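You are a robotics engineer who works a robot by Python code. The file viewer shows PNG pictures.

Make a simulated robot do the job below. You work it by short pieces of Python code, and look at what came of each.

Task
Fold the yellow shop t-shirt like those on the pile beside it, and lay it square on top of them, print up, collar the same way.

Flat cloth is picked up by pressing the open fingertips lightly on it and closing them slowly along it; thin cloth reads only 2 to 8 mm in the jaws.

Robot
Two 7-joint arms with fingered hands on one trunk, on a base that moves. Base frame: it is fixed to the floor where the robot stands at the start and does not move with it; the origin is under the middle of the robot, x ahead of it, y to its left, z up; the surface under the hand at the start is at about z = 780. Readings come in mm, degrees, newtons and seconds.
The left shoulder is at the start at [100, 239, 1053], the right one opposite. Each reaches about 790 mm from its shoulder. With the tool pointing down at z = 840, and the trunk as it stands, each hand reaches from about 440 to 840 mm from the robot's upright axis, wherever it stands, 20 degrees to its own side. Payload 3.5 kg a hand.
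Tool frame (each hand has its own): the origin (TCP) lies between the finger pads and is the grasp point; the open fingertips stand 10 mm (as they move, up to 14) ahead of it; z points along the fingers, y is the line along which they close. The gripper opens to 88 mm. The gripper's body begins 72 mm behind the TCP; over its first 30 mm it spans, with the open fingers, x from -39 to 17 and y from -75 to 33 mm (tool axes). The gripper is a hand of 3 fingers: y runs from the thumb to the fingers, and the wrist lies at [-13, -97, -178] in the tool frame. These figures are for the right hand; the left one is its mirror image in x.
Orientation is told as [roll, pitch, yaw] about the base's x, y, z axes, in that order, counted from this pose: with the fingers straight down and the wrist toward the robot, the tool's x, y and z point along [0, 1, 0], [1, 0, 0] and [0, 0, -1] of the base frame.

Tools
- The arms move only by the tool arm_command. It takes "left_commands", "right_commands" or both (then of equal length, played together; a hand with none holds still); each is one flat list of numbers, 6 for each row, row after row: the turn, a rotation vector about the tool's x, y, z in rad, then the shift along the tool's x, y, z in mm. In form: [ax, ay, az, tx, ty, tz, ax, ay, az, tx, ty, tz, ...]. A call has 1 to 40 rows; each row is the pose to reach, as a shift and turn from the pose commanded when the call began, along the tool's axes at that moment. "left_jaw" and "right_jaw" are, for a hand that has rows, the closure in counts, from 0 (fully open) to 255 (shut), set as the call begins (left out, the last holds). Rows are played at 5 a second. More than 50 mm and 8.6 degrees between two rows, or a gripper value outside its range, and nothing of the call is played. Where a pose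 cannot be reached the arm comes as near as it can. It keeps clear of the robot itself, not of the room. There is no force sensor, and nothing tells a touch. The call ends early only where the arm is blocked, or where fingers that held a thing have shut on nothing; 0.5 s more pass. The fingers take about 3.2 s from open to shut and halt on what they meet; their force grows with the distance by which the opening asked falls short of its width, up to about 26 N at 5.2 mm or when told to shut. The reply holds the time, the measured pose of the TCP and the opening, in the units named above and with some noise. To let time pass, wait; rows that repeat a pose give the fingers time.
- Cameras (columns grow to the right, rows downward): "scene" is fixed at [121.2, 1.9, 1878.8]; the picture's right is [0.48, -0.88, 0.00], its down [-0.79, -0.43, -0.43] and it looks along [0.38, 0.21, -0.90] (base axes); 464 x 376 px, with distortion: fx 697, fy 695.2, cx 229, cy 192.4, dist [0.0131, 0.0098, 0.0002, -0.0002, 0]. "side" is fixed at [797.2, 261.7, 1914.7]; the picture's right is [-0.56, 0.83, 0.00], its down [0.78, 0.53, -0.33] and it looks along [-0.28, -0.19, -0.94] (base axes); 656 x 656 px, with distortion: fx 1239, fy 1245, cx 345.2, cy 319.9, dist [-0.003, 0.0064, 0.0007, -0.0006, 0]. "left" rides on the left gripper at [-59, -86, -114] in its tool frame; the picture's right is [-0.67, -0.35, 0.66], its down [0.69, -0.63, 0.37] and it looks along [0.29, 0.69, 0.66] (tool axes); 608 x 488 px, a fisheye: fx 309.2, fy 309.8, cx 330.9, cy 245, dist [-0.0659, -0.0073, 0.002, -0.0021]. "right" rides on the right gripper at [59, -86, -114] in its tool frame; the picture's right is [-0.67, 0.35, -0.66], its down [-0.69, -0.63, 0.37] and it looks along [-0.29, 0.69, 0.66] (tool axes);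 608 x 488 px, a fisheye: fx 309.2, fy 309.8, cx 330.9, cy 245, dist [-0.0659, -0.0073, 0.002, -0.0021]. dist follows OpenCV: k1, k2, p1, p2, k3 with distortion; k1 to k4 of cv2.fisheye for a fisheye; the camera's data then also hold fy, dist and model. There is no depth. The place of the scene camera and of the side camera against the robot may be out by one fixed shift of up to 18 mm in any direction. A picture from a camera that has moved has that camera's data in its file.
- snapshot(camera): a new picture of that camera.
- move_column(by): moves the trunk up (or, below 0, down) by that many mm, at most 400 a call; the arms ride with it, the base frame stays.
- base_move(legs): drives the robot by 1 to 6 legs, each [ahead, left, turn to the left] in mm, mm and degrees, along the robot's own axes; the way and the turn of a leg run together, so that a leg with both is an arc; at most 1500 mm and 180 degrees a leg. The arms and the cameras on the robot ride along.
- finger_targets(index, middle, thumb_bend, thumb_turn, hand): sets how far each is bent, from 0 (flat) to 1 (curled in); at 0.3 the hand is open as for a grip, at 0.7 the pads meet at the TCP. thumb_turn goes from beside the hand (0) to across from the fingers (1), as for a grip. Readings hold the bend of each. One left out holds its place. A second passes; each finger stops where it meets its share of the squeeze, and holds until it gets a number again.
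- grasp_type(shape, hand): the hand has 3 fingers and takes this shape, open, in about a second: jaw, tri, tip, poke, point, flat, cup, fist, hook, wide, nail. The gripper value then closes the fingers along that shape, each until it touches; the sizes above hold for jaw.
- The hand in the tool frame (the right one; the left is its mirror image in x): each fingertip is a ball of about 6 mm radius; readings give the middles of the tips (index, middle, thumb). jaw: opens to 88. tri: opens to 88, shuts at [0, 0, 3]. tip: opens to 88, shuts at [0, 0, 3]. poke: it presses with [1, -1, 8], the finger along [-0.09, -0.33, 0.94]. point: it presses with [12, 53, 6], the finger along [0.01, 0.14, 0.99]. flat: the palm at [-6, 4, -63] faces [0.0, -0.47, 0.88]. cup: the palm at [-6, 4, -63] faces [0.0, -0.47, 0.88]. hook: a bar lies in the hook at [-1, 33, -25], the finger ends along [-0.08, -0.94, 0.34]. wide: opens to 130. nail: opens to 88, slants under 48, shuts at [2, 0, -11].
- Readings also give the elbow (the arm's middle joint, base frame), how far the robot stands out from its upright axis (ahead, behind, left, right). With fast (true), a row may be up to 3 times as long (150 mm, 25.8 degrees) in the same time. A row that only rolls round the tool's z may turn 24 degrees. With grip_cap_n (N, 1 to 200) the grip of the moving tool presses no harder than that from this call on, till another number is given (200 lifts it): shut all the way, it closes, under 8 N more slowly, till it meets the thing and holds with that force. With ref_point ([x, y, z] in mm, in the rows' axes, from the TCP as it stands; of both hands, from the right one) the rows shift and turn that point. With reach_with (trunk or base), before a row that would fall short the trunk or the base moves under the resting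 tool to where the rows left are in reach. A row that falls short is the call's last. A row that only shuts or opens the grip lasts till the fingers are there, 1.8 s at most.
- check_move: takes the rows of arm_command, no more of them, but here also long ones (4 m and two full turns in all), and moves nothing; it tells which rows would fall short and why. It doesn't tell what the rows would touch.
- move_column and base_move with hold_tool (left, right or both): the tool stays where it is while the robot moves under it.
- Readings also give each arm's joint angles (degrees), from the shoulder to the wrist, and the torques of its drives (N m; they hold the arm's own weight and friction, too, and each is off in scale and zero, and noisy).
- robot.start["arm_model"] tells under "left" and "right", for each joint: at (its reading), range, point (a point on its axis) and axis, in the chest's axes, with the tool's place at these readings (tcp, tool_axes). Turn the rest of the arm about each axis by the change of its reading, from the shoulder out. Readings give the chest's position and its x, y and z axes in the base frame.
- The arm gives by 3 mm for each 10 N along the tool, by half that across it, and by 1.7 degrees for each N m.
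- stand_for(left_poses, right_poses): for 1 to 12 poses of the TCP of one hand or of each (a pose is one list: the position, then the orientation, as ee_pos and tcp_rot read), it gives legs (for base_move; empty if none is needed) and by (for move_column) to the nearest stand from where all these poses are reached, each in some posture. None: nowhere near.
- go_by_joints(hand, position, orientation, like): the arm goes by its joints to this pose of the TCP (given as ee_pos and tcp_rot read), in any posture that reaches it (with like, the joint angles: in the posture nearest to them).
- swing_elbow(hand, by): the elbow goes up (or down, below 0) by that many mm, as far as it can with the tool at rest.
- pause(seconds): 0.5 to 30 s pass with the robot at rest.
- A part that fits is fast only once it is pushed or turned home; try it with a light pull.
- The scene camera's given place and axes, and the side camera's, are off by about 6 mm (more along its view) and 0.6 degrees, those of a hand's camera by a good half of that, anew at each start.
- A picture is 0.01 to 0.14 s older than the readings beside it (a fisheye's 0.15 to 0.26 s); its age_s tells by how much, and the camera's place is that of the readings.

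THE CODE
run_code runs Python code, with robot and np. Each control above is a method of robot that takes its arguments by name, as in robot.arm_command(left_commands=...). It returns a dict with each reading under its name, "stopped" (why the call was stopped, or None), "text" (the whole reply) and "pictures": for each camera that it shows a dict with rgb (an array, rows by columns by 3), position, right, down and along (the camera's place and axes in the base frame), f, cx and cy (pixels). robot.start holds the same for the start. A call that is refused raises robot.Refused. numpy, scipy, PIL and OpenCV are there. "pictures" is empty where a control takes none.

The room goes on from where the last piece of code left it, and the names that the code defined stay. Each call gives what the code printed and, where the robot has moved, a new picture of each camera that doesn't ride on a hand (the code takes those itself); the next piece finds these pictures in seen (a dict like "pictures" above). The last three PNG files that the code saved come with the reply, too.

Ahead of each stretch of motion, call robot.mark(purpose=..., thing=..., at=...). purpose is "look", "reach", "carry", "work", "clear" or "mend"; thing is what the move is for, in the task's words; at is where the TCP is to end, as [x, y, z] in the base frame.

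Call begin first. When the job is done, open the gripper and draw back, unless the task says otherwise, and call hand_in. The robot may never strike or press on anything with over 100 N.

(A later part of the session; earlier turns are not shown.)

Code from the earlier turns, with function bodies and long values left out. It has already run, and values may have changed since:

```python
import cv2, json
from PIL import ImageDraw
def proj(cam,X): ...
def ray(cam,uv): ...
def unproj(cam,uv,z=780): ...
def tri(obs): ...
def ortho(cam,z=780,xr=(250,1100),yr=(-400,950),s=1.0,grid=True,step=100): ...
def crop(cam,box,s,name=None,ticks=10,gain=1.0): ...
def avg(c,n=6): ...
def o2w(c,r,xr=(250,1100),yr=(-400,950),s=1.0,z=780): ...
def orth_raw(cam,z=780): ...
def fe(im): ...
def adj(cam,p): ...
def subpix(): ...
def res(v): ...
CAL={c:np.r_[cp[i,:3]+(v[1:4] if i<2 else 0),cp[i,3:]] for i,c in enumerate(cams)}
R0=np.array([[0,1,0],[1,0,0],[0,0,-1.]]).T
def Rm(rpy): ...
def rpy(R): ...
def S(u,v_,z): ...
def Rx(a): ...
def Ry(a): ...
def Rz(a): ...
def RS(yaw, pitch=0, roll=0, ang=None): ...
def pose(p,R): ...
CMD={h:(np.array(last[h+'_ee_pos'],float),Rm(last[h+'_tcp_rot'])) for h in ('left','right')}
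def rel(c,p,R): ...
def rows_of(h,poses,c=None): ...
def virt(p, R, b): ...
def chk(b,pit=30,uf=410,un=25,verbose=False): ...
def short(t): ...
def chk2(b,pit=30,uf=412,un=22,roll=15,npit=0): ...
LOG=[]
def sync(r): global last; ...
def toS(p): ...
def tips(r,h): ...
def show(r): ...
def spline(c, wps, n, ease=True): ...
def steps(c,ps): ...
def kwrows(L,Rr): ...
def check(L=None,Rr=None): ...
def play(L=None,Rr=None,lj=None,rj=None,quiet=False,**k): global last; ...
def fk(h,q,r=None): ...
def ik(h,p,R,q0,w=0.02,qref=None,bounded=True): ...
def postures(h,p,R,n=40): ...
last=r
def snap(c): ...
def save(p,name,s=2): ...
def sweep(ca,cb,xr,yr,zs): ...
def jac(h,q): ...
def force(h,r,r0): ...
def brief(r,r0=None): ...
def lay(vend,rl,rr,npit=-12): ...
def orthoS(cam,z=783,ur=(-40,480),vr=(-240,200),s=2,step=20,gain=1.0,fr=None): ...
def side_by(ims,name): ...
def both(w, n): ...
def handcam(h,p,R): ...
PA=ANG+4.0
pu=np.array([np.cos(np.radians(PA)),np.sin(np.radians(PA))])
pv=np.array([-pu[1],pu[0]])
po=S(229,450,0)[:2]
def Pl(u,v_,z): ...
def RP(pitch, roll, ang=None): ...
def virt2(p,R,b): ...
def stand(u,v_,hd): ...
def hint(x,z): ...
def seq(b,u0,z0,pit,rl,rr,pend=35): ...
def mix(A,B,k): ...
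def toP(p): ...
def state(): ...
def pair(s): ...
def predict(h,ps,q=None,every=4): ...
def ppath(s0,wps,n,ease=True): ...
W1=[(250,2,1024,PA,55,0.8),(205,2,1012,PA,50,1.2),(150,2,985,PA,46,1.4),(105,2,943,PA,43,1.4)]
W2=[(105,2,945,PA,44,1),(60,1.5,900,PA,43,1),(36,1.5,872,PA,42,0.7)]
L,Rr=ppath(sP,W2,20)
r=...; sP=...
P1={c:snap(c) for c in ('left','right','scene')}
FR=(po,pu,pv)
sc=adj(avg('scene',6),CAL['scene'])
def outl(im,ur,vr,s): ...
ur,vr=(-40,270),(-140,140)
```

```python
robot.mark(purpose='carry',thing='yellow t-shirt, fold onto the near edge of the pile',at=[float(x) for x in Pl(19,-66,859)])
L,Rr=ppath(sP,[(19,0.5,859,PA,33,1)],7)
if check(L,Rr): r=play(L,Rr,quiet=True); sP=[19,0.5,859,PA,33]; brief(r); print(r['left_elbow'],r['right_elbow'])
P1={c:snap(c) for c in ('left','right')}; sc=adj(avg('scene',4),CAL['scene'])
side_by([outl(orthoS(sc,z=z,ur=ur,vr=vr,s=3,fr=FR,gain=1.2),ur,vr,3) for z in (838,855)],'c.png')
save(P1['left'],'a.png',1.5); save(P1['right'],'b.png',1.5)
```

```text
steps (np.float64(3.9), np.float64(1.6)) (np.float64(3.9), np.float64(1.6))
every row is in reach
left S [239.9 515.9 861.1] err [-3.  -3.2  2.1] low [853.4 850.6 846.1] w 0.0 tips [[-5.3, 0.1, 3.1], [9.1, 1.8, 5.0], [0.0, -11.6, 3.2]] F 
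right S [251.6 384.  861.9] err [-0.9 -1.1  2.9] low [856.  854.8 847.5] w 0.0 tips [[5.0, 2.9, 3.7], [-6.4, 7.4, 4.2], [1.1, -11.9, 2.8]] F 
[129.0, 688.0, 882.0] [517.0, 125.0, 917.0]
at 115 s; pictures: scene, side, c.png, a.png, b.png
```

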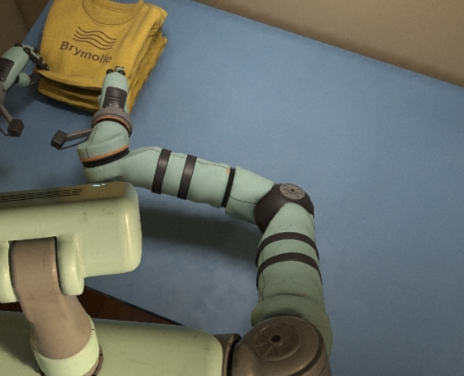

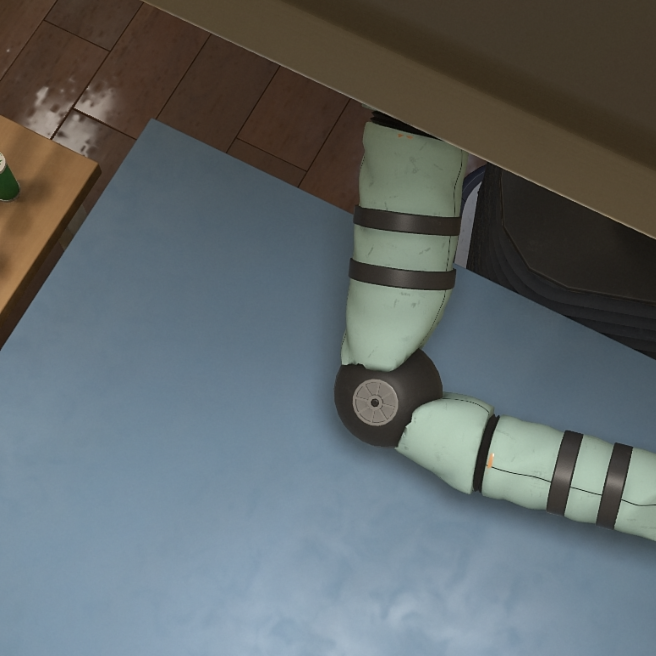

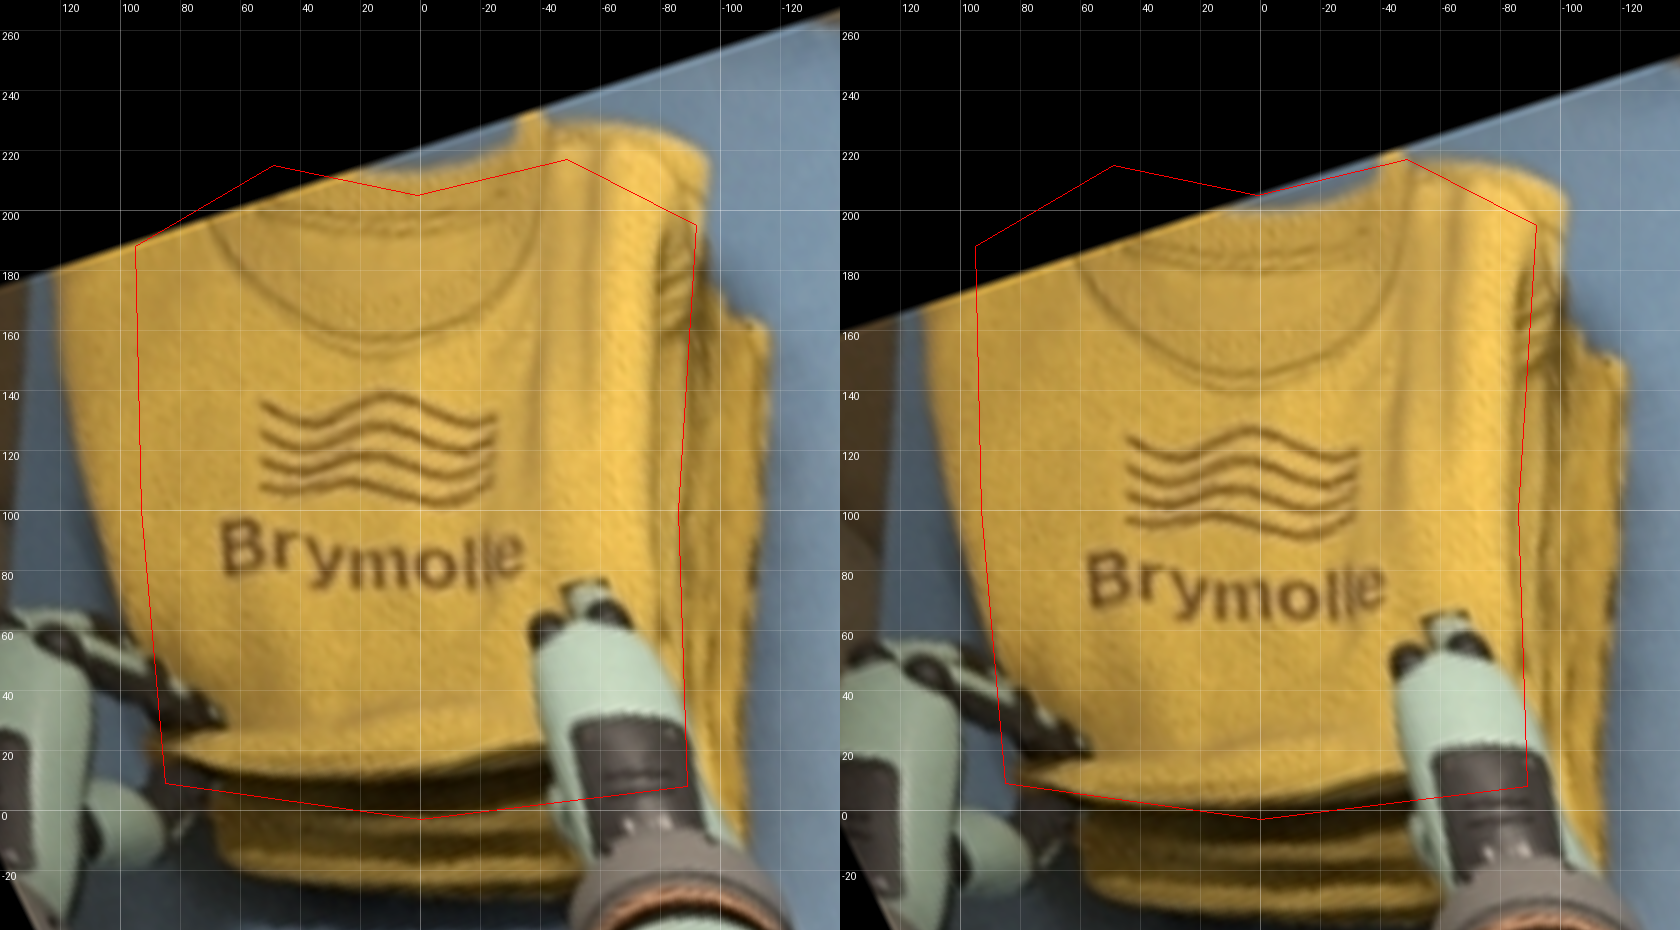

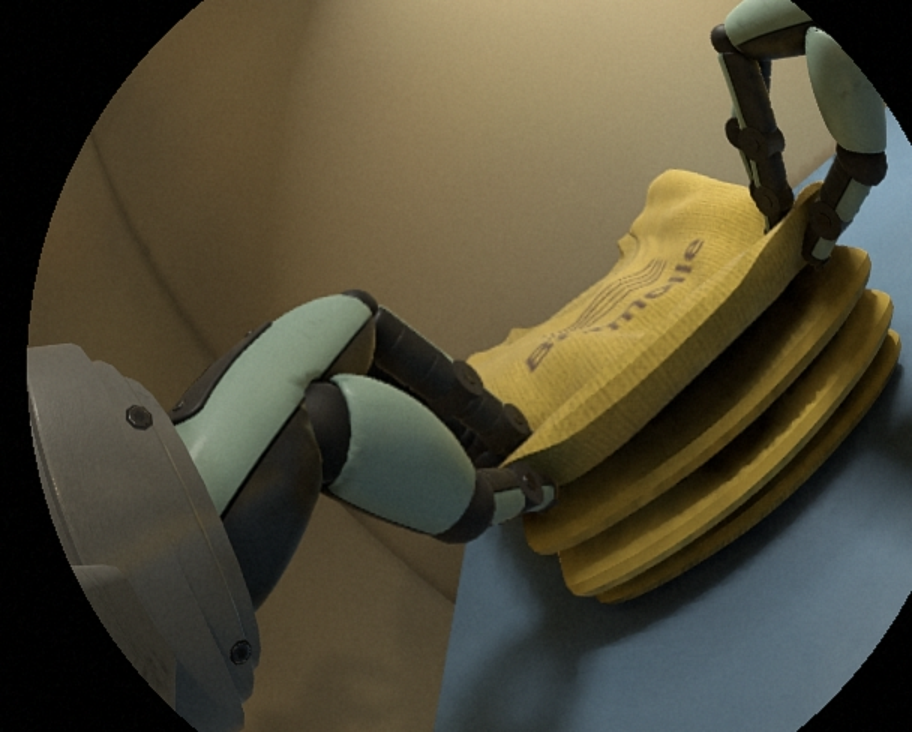

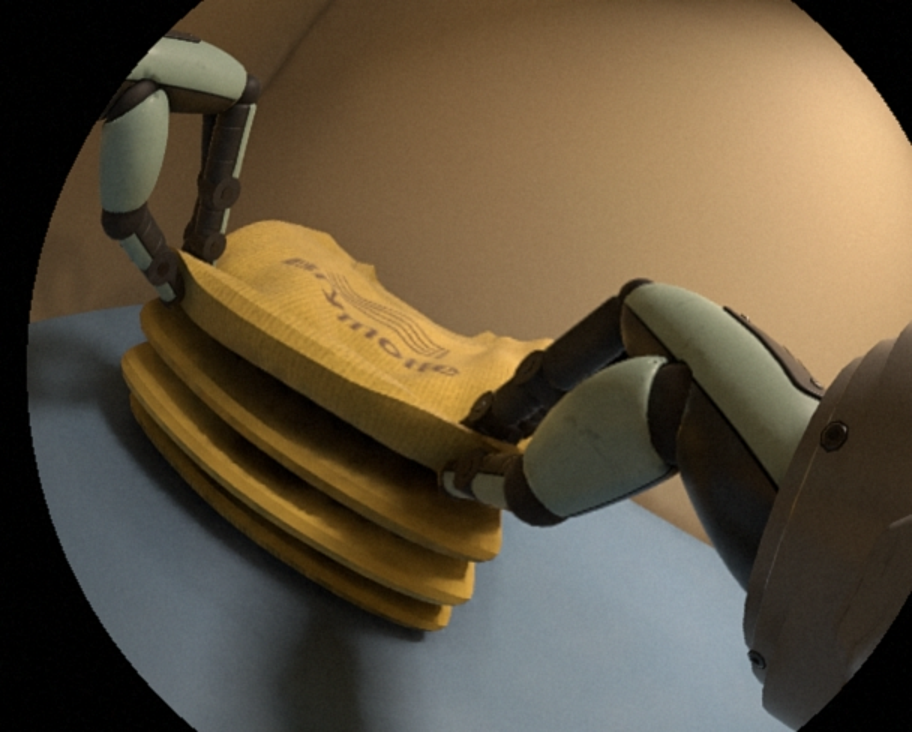

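```python
rr=robot.snapshot(camera='left'); print(rr.keys())
if 'left_ee_pos' in rr: show(rr)
A={c:avg(c,4) for c in ('left','right')}; A['scene']=sc
crop(A['left'],(300,90,540,330),4,'a.png'); crop(A['right'],(130,120,400,330),4,'b.png',gain=1.3); crop(sc,(30,0,180,110),7,'c.png',gain=1.2)
```

```text
dict_keys(['stopped', 'text', 'taken', 'pictures'])
at 115 s; pictures: a.png, b.png, c.png
```

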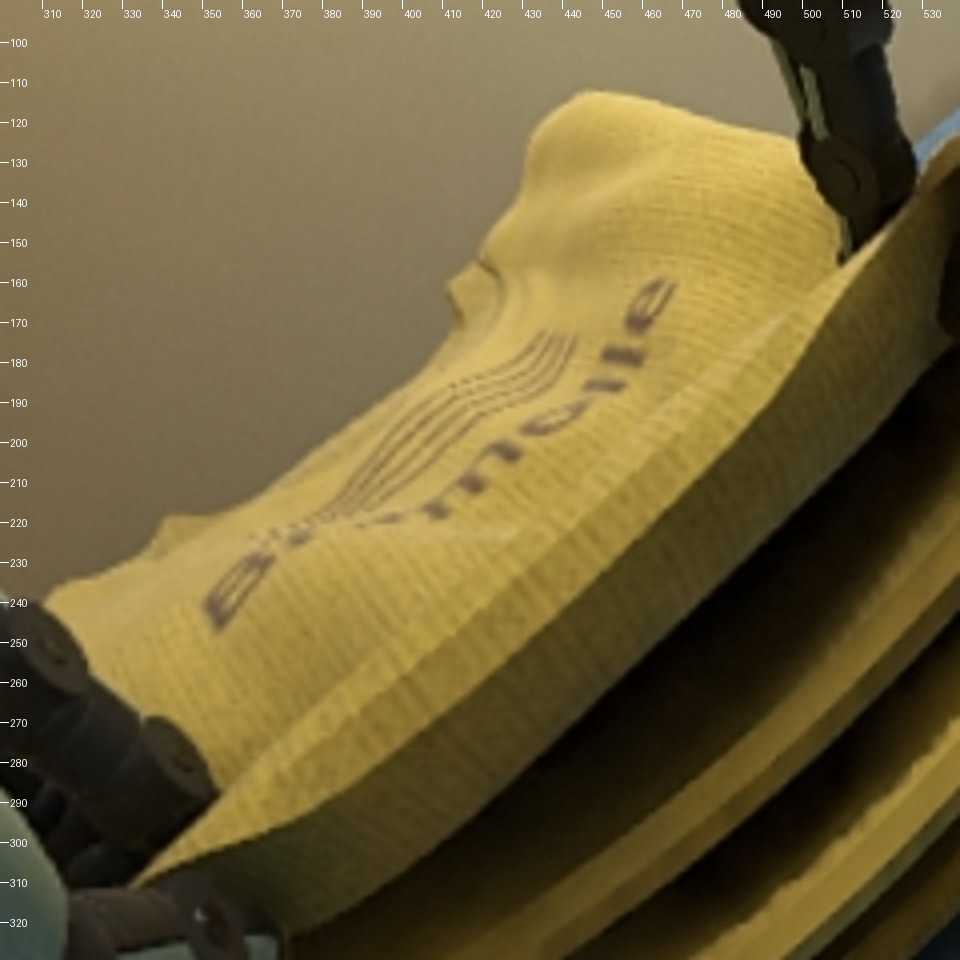

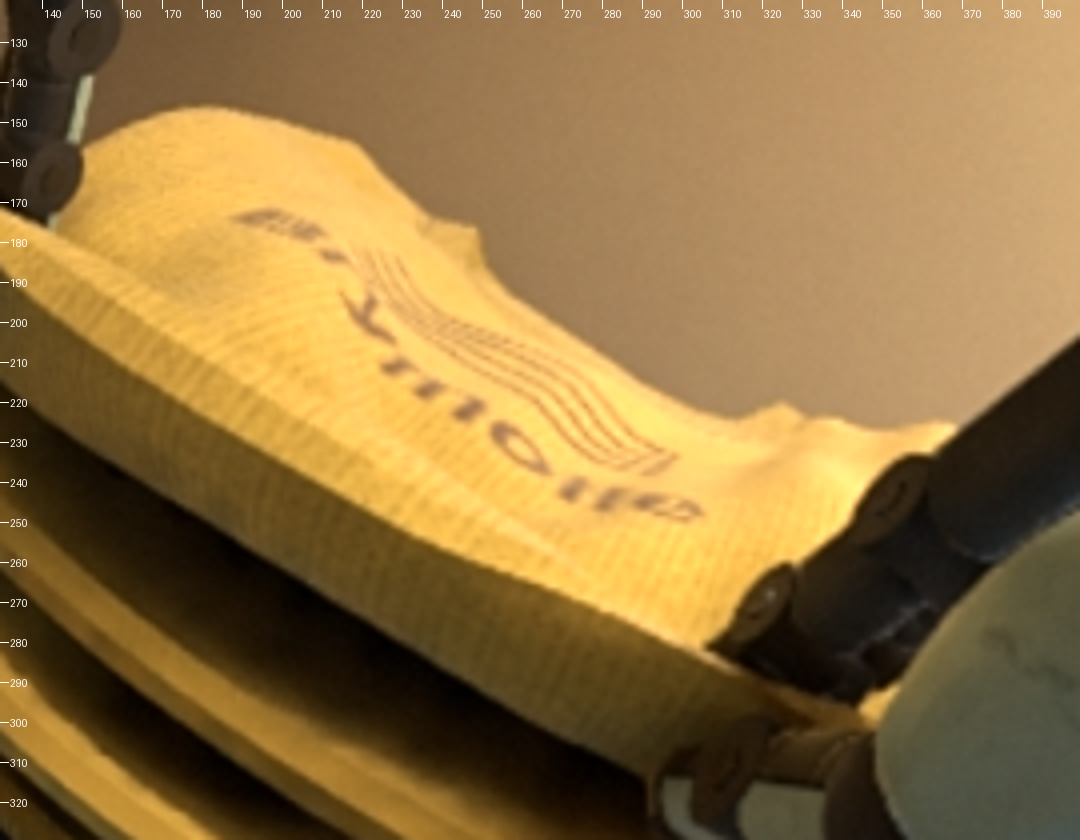

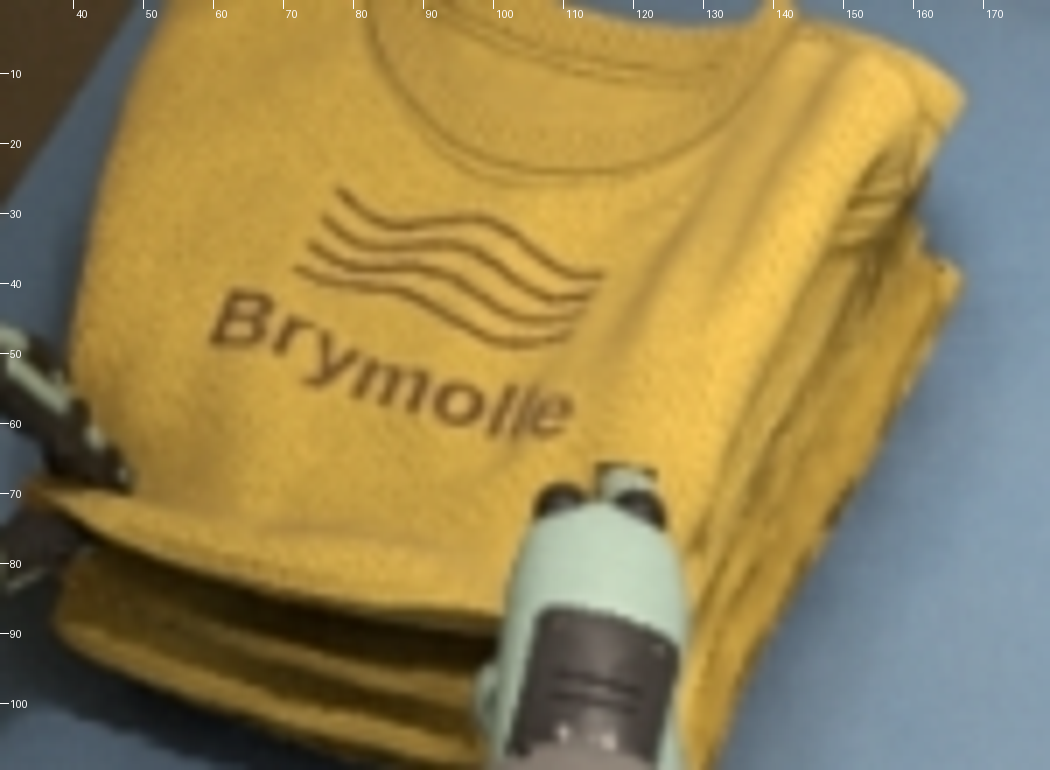

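```python
for n,ob in [('B low-left',[('scene',(59.5,48.5)),('left',(353.5,247)),('right',(187.5,174.5))]),
             ('e right',[('scene',(111,57.5)),('left',(465,159.5)),('right',(302,245))]),
             ('o',[('scene',(94.5,57)),('left',(438,194)),('right',(259,231))]),
             ('wave R top',[('scene',(115.5,38.5)),('left',(435,173)),('right',(298.5,233))]),
             ('collar tip L',[('left',(340.5,218.5)),('right',(248,176.5))]),
             ('collar tip R',[('left',(411,161)),('right',(324.5,220))]),
             ('R shoulder',[('scene',(155,8)),('left',(440,114))]),
             ('L shoulder',[('left',(311,238)),('right',(218,155))])]:
    X,e=tri([(A[c],uv) for c,uv in ob]); print(n,toP(X).round(),np.round(e,1))
print(toP(A['left']['position']),toP(CMD['left'][0]+CMD['left'][1]@np.array([-59,-86,-114])))
print(last['left_joint torques'],LOG[-2]['left_joint torques'],last['chest position'],LOG[-2]['chest position'])
```

```text
B low-left [ 59.  48. 869.] [0.3 0.7 0.5]
e right [ 70. -45. 866.] [0.9 2.1 1.9]
o [ 66. -15. 860.] [0.7 1.2 0.5]
wave R top [117. -34. 860.] [0.2 1.  0.8]
collar tip L [217.  58. 861.] [0.8 0.8]
collar tip R [214. -45. 864.] [0.8 0.8]
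R shoulder [179. -92. 891.] [2.9 2.9]
L shoulder [183.  91. 871.] [1.1 1.1]
[-122.21041936   26.58357878  916.9       ] [-119.85120867   29.19223483  914.90936396]
[7.31, 7.46, 2.79, 2.18, 0.35, -0.2, 0.12] [9.19, 6.71, 4.42, 3.44, -0.17, 0.32, 0.15] [127.4, 206.9, 1060.6] [127.6, 207.4, 1061.4]
at 115 s; pictures: none, as the robot has not moved
```

```python
robot.mark(purpose='clear',thing='yellow t-shirt, let go on the pile',at=[float(x) for x in Pl(-50,-66,905)])
L,Rr=ppath(sP,[(12,0.5,862,PA,28,1),(-2,0.5,866,PA,22,1.2)],9,ease=False)
L2,R2=ppath([-2,0.5,866,PA,22],[(-15,0.5,885,PA,20,1),(-45,0.5,925,PA,15,1.3)],8)
if check(L+L2,Rr+R2):
    predict('left',L+L2); predict('right',Rr+R2)
    r=play(L+L2,Rr+R2,lj=125,rj=125); sP=[-45,0.5,925,PA,15]
A={c:avg(c,4) for c in ('left','right')}; sc=A['scene']=adj(avg('scene',4),CAL['scene'])
save(A['left'],'a.png'); save(A['right'],'b.png'); crop(sc,(10,0,190,130),7,'c.png',gain=1.2)
```

```text
steps (np.float64(13.0), np.float64(1.3)) (np.float64(13.0), np.float64(1.3))
every row is in reach
left [((-417, 204, 897), 968, 0), ((-414, 212, 912), 985, 0), ((-416, 221, 927), 1008, 0), ((-420, 238, 964), 1058, 0), ((-421, 241, 971), 1067, 0)] [ 50.  66. -20. 114.  78. -74.  59.]
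right [((-149, -423, 918), 959, 0), ((-151, -420, 916), 976, 0), ((-153, -414, 916), 998, 0), ((-161, -394, 916), 1048, 0), ((-163, -389, 915), 1057, 0)] [  75.    8.  -44.  101.   48. -126.  126.]
t 119.8 stopped None base [83.2, 187.4, 23.7] chest [127.3, 207.7, 1061.2]
left pos [524.7, 629.1, 925.5] S [176.3 512.8 925.5] err [-2.9 -1.7  0.5] rot [-10.3, -14.9, 10.9] w 45.3 elbow [123.0, 732.0, 971.0]
   q [49.4, 66.2, -18.8, 116.2, 78.0, -74.6, 60.3] tau [9.65, 7.84, 4.77, 1.24, -0.21, 0.26, 0.1]
   tips [[-4.9, 28.0, 3.0], [8.9, 27.9, 2.4], [-0.3, -28.8, 1.9]] z [930.7 928.9 916.3] bend [0.5, 0.5, 0.48, 1.0]
right pos [551.6, 498.3, 925.9] S [187.8 379.8 925.9] err [-0.8 -0.8  0.9] rot [20.0, -15.0, 10.7] w 44.4 elbow [504.0, 157.0, 926.0]
   q [76.3, 10.5, -45.9, 102.0, 51.3, -127.4, 129.7] tau [13.19, 0.51, 3.88, 2.16, -0.42, -0.09, -0.02]
   tips [[5.0, 29.3, 2.4], [-9.4, 27.6, 3.6], [0.2, -28.4, 3.8]] z [933.  926.7 915.2] bend [0.49, 0.5, 0.49, 1.0]
at 120 s; pictures: scene, side, a.png, b.png, c.png
```

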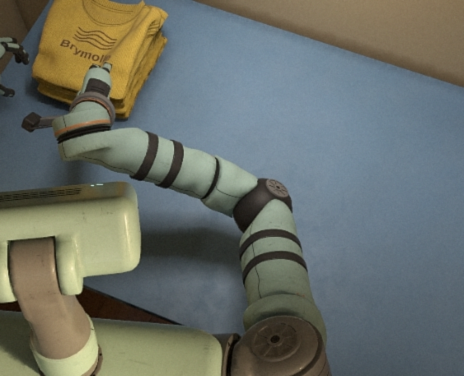

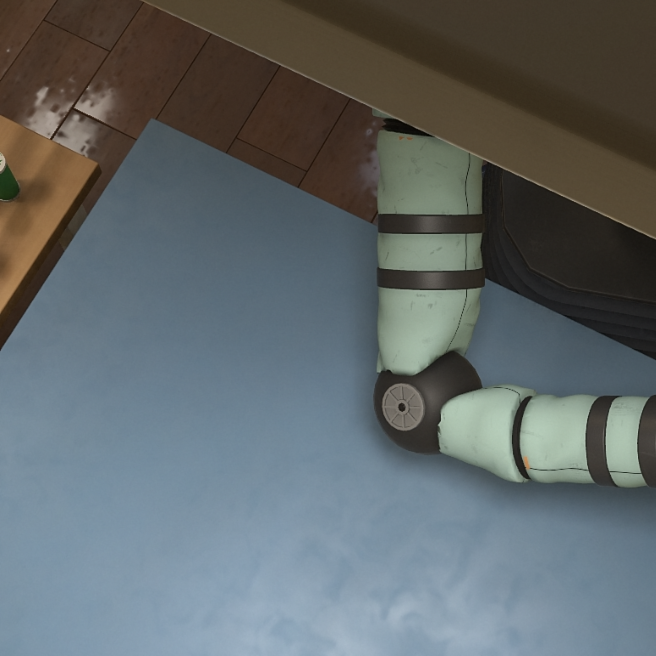

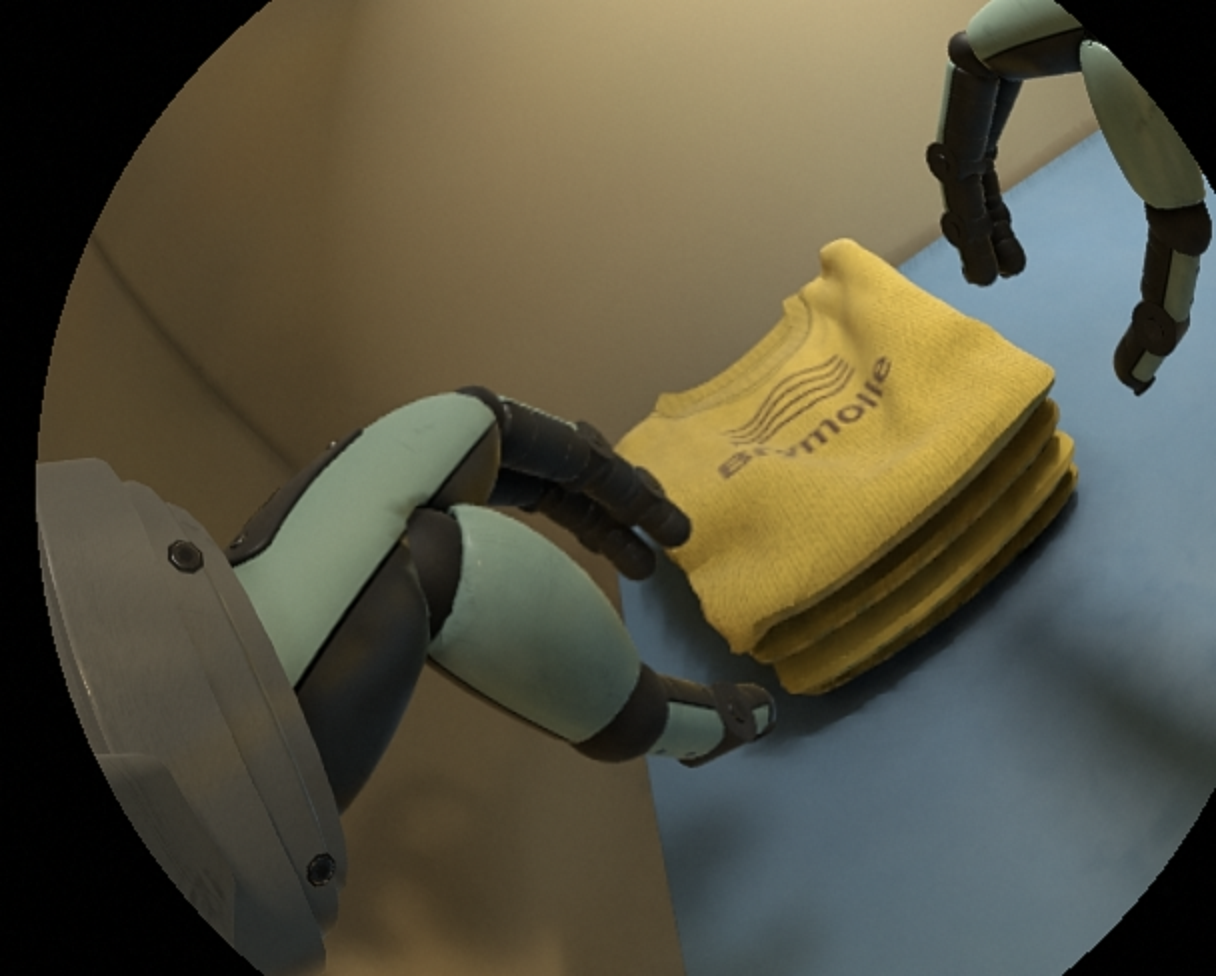

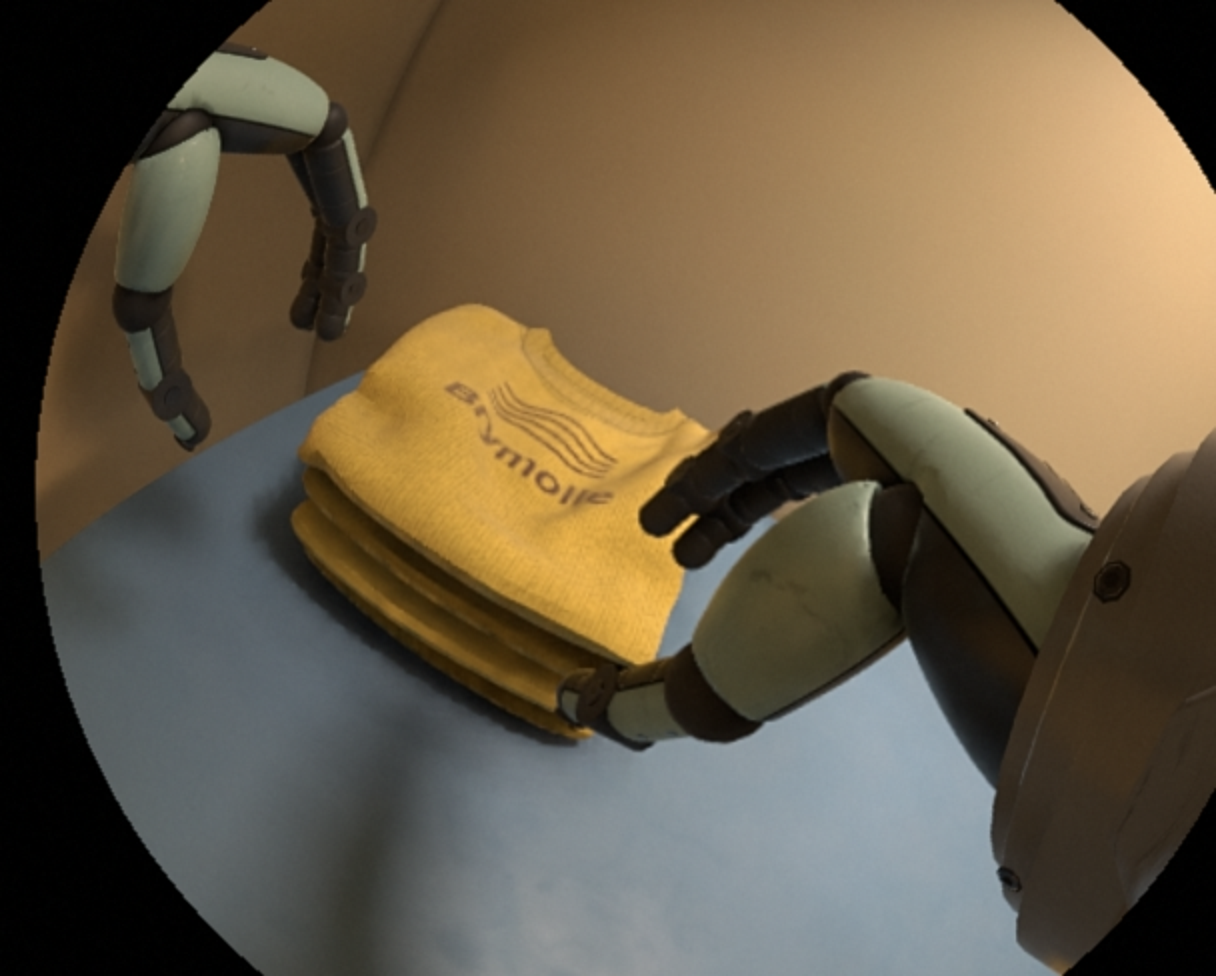

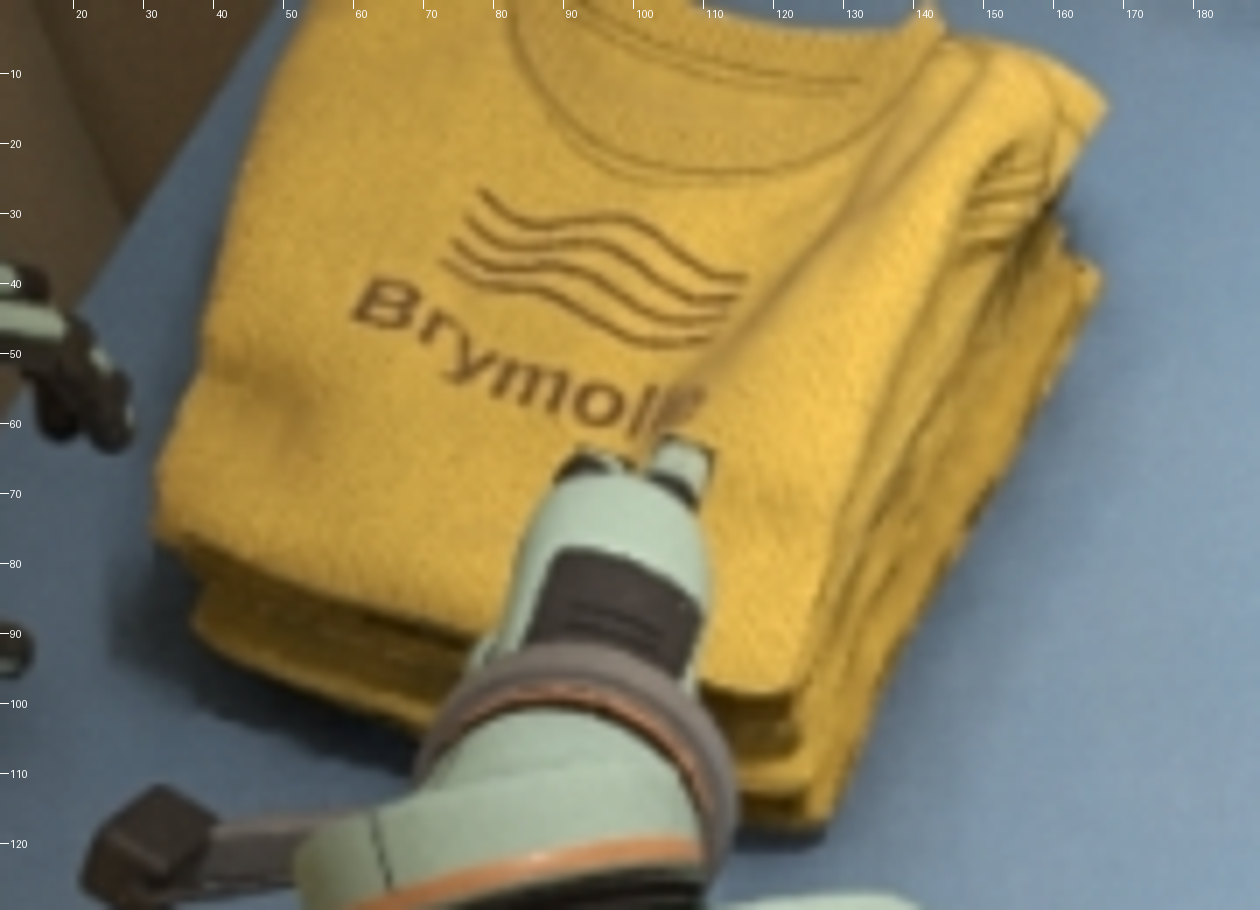

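```python
def rect(cam,z,s=2,ur=(-30,250),vr=(-130,130)):
    us=np.arange(ur[1],ur[0],-1/s); vs=np.arange(vr[1],vr[0],-1/s); U,V=np.meshgrid(us,vs,indexing='ij')
    X=np.stack([po[0]+U*pu[0]+V*pv[0],po[1]+U*pu[1]+V*pv[1],np.full_like(U,z)],-1); uv=proj(cam,X).astype(np.float32)
    return cv2.remap(cam['rgb'],uv[...,0],uv[...,1],cv2.INTER_CUBIC)
side_by([outl(orthoS(A[c],z=860,ur=ur,vr=vr,s=2,fr=FR,gain=1.15),ur,vr,2) for c in ('left','right','scene')],'a.png')
crop(A['left'],(300,105,550,355),4,'b.png',gain=1.15); crop(A['right'],(135,140,400,380),4,'c.png',gain=1.25)
```

```text
at 120 s; pictures: a.png, b.png, c.png
```

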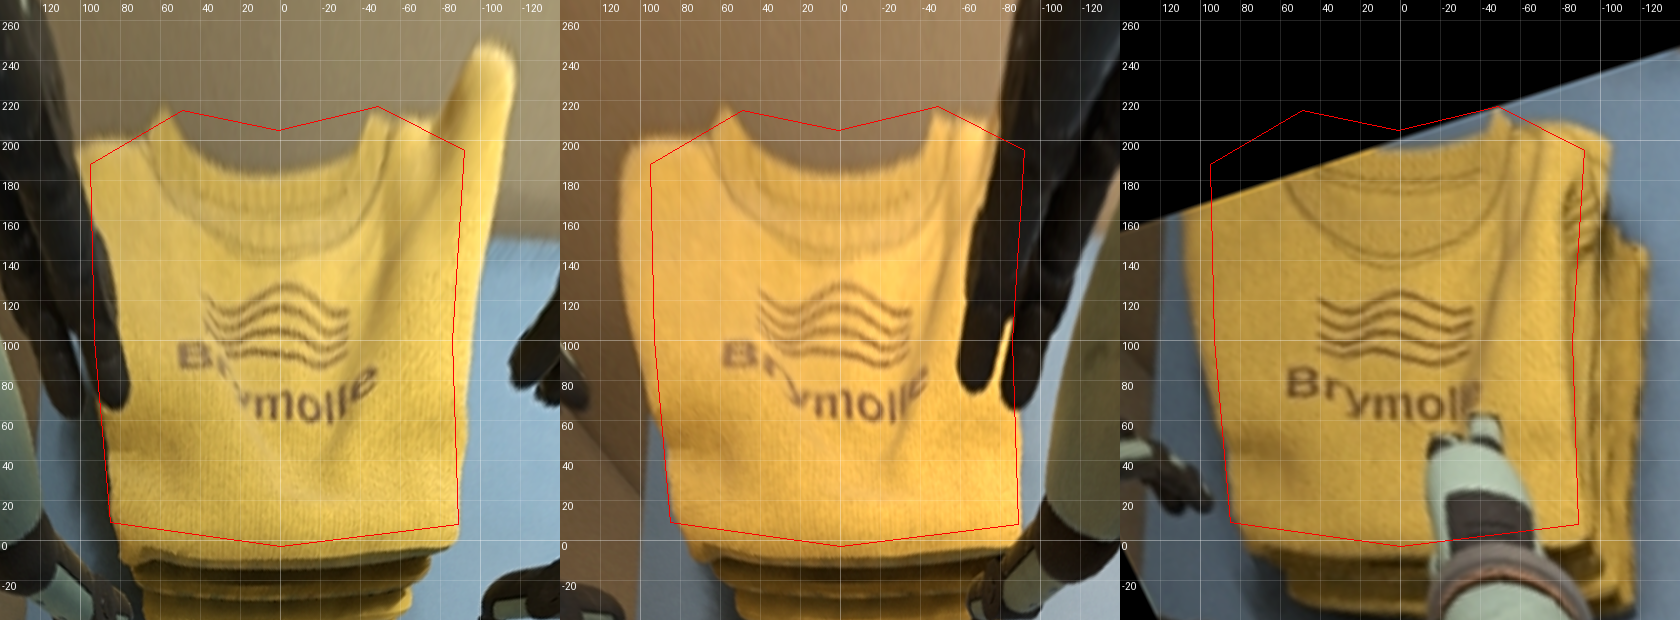

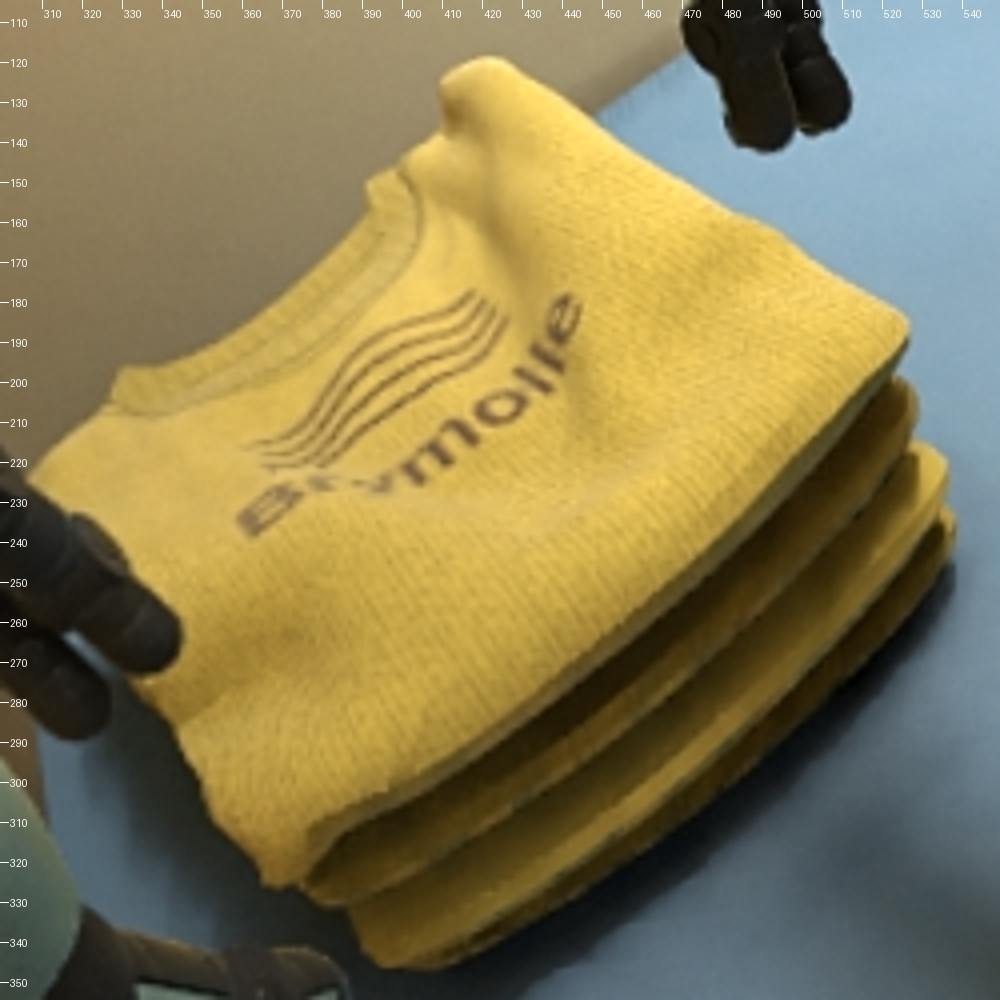

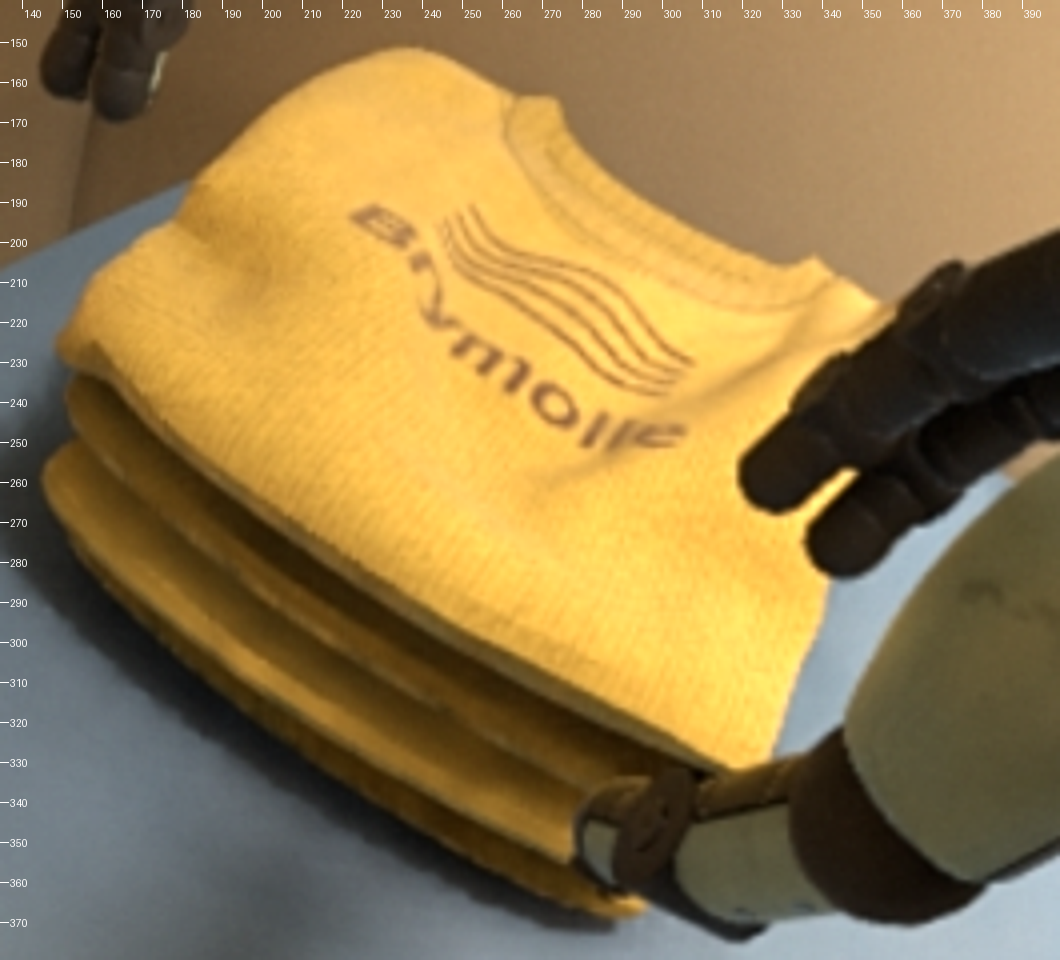

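```python
Rv=Rz(PA+38)@Ry(-5)@Rx(20)@R0
pv_=Pl(120,-150,915)
robot.mark(purpose='reach',thing='yellow t-shirt, raised right shoulder',at=[float(x) for x in pv_])
Rr=spline(CMD['right'],[(Pl(30,-125,935),mix(CMD['right'][1],Rv,0.5),1),(pv_,Rv,1)],12)
print(toP(pv_+Rv@np.array([59,-86,-114])).round()); predict('right',Rr); check(None,Rr)
```

```text
[  34. -197. 1034.]
right [((-132, -456, 941), 1073, 0), ((-122, -487, 958), 1079, 0), ((-117, -466, 977), 1068, 0)] [ 81.  27. -29.  64.  83. -79.  40.]
steps None (np.float64(19.1), np.float64(4.1))
every row is in reach
at 120 s; pictures: scene, side
```

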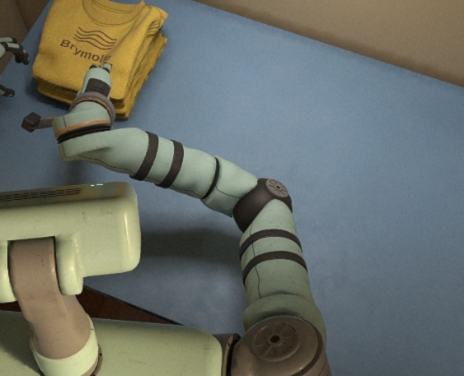

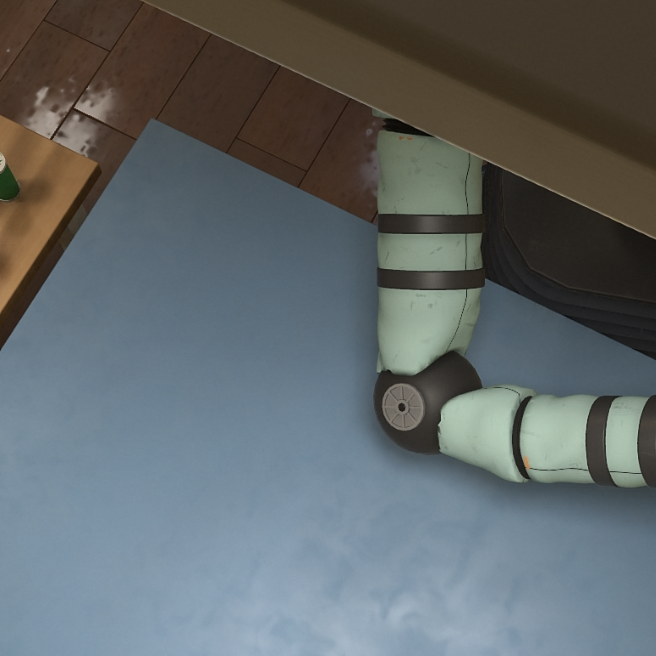

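```python
Rv=Rz(PA+32)@Ry(-22)@Rx(20)@R0
pv_=Pl(160,-150,900)
robot.mark(purpose='reach',thing='yellow t-shirt, raised right shoulder',at=[float(x) for x in pv_])
Rr=spline(CMD['right'],[(Pl(45,-128,932),mix(CMD['right'][1],Rv,0.5),1),(pv_,Rv,1)],13)
print(toP(pv_+Rv@np.array([59,-86,-114])).round()); predict('right',Rr)
if check(None,Rr): r=play(None,Rr,quiet=True); print(r['right_elbow'])
B={'right':avg('right',5),'scene':adj(avg('scene',5),CAL['scene'])}
save(B['right'],'a.png'); crop(B['right'],(140,150,380,400),4,'b.png',gain=1.25); crop(B['scene'],(10,0,190,130),7,'c.png',gain=1.2)
```

```text
[  43. -204.  986.]
right [((-132, -461, 939), 1058, 0), ((-124, -511, 957), 1048, 0), ((-119, -508, 969), 1019, 0), ((-118, -503, 971), 1014, 0)] [ 78.  34. -43.  68.  70. -46.  38.]
steps None (np.float64(21.8), np.float64(3.2))
every row is in reach
[562.0, 50.0, 973.0]
at 123 s; pictures: scene, side, a.png, b.png, c.png
```

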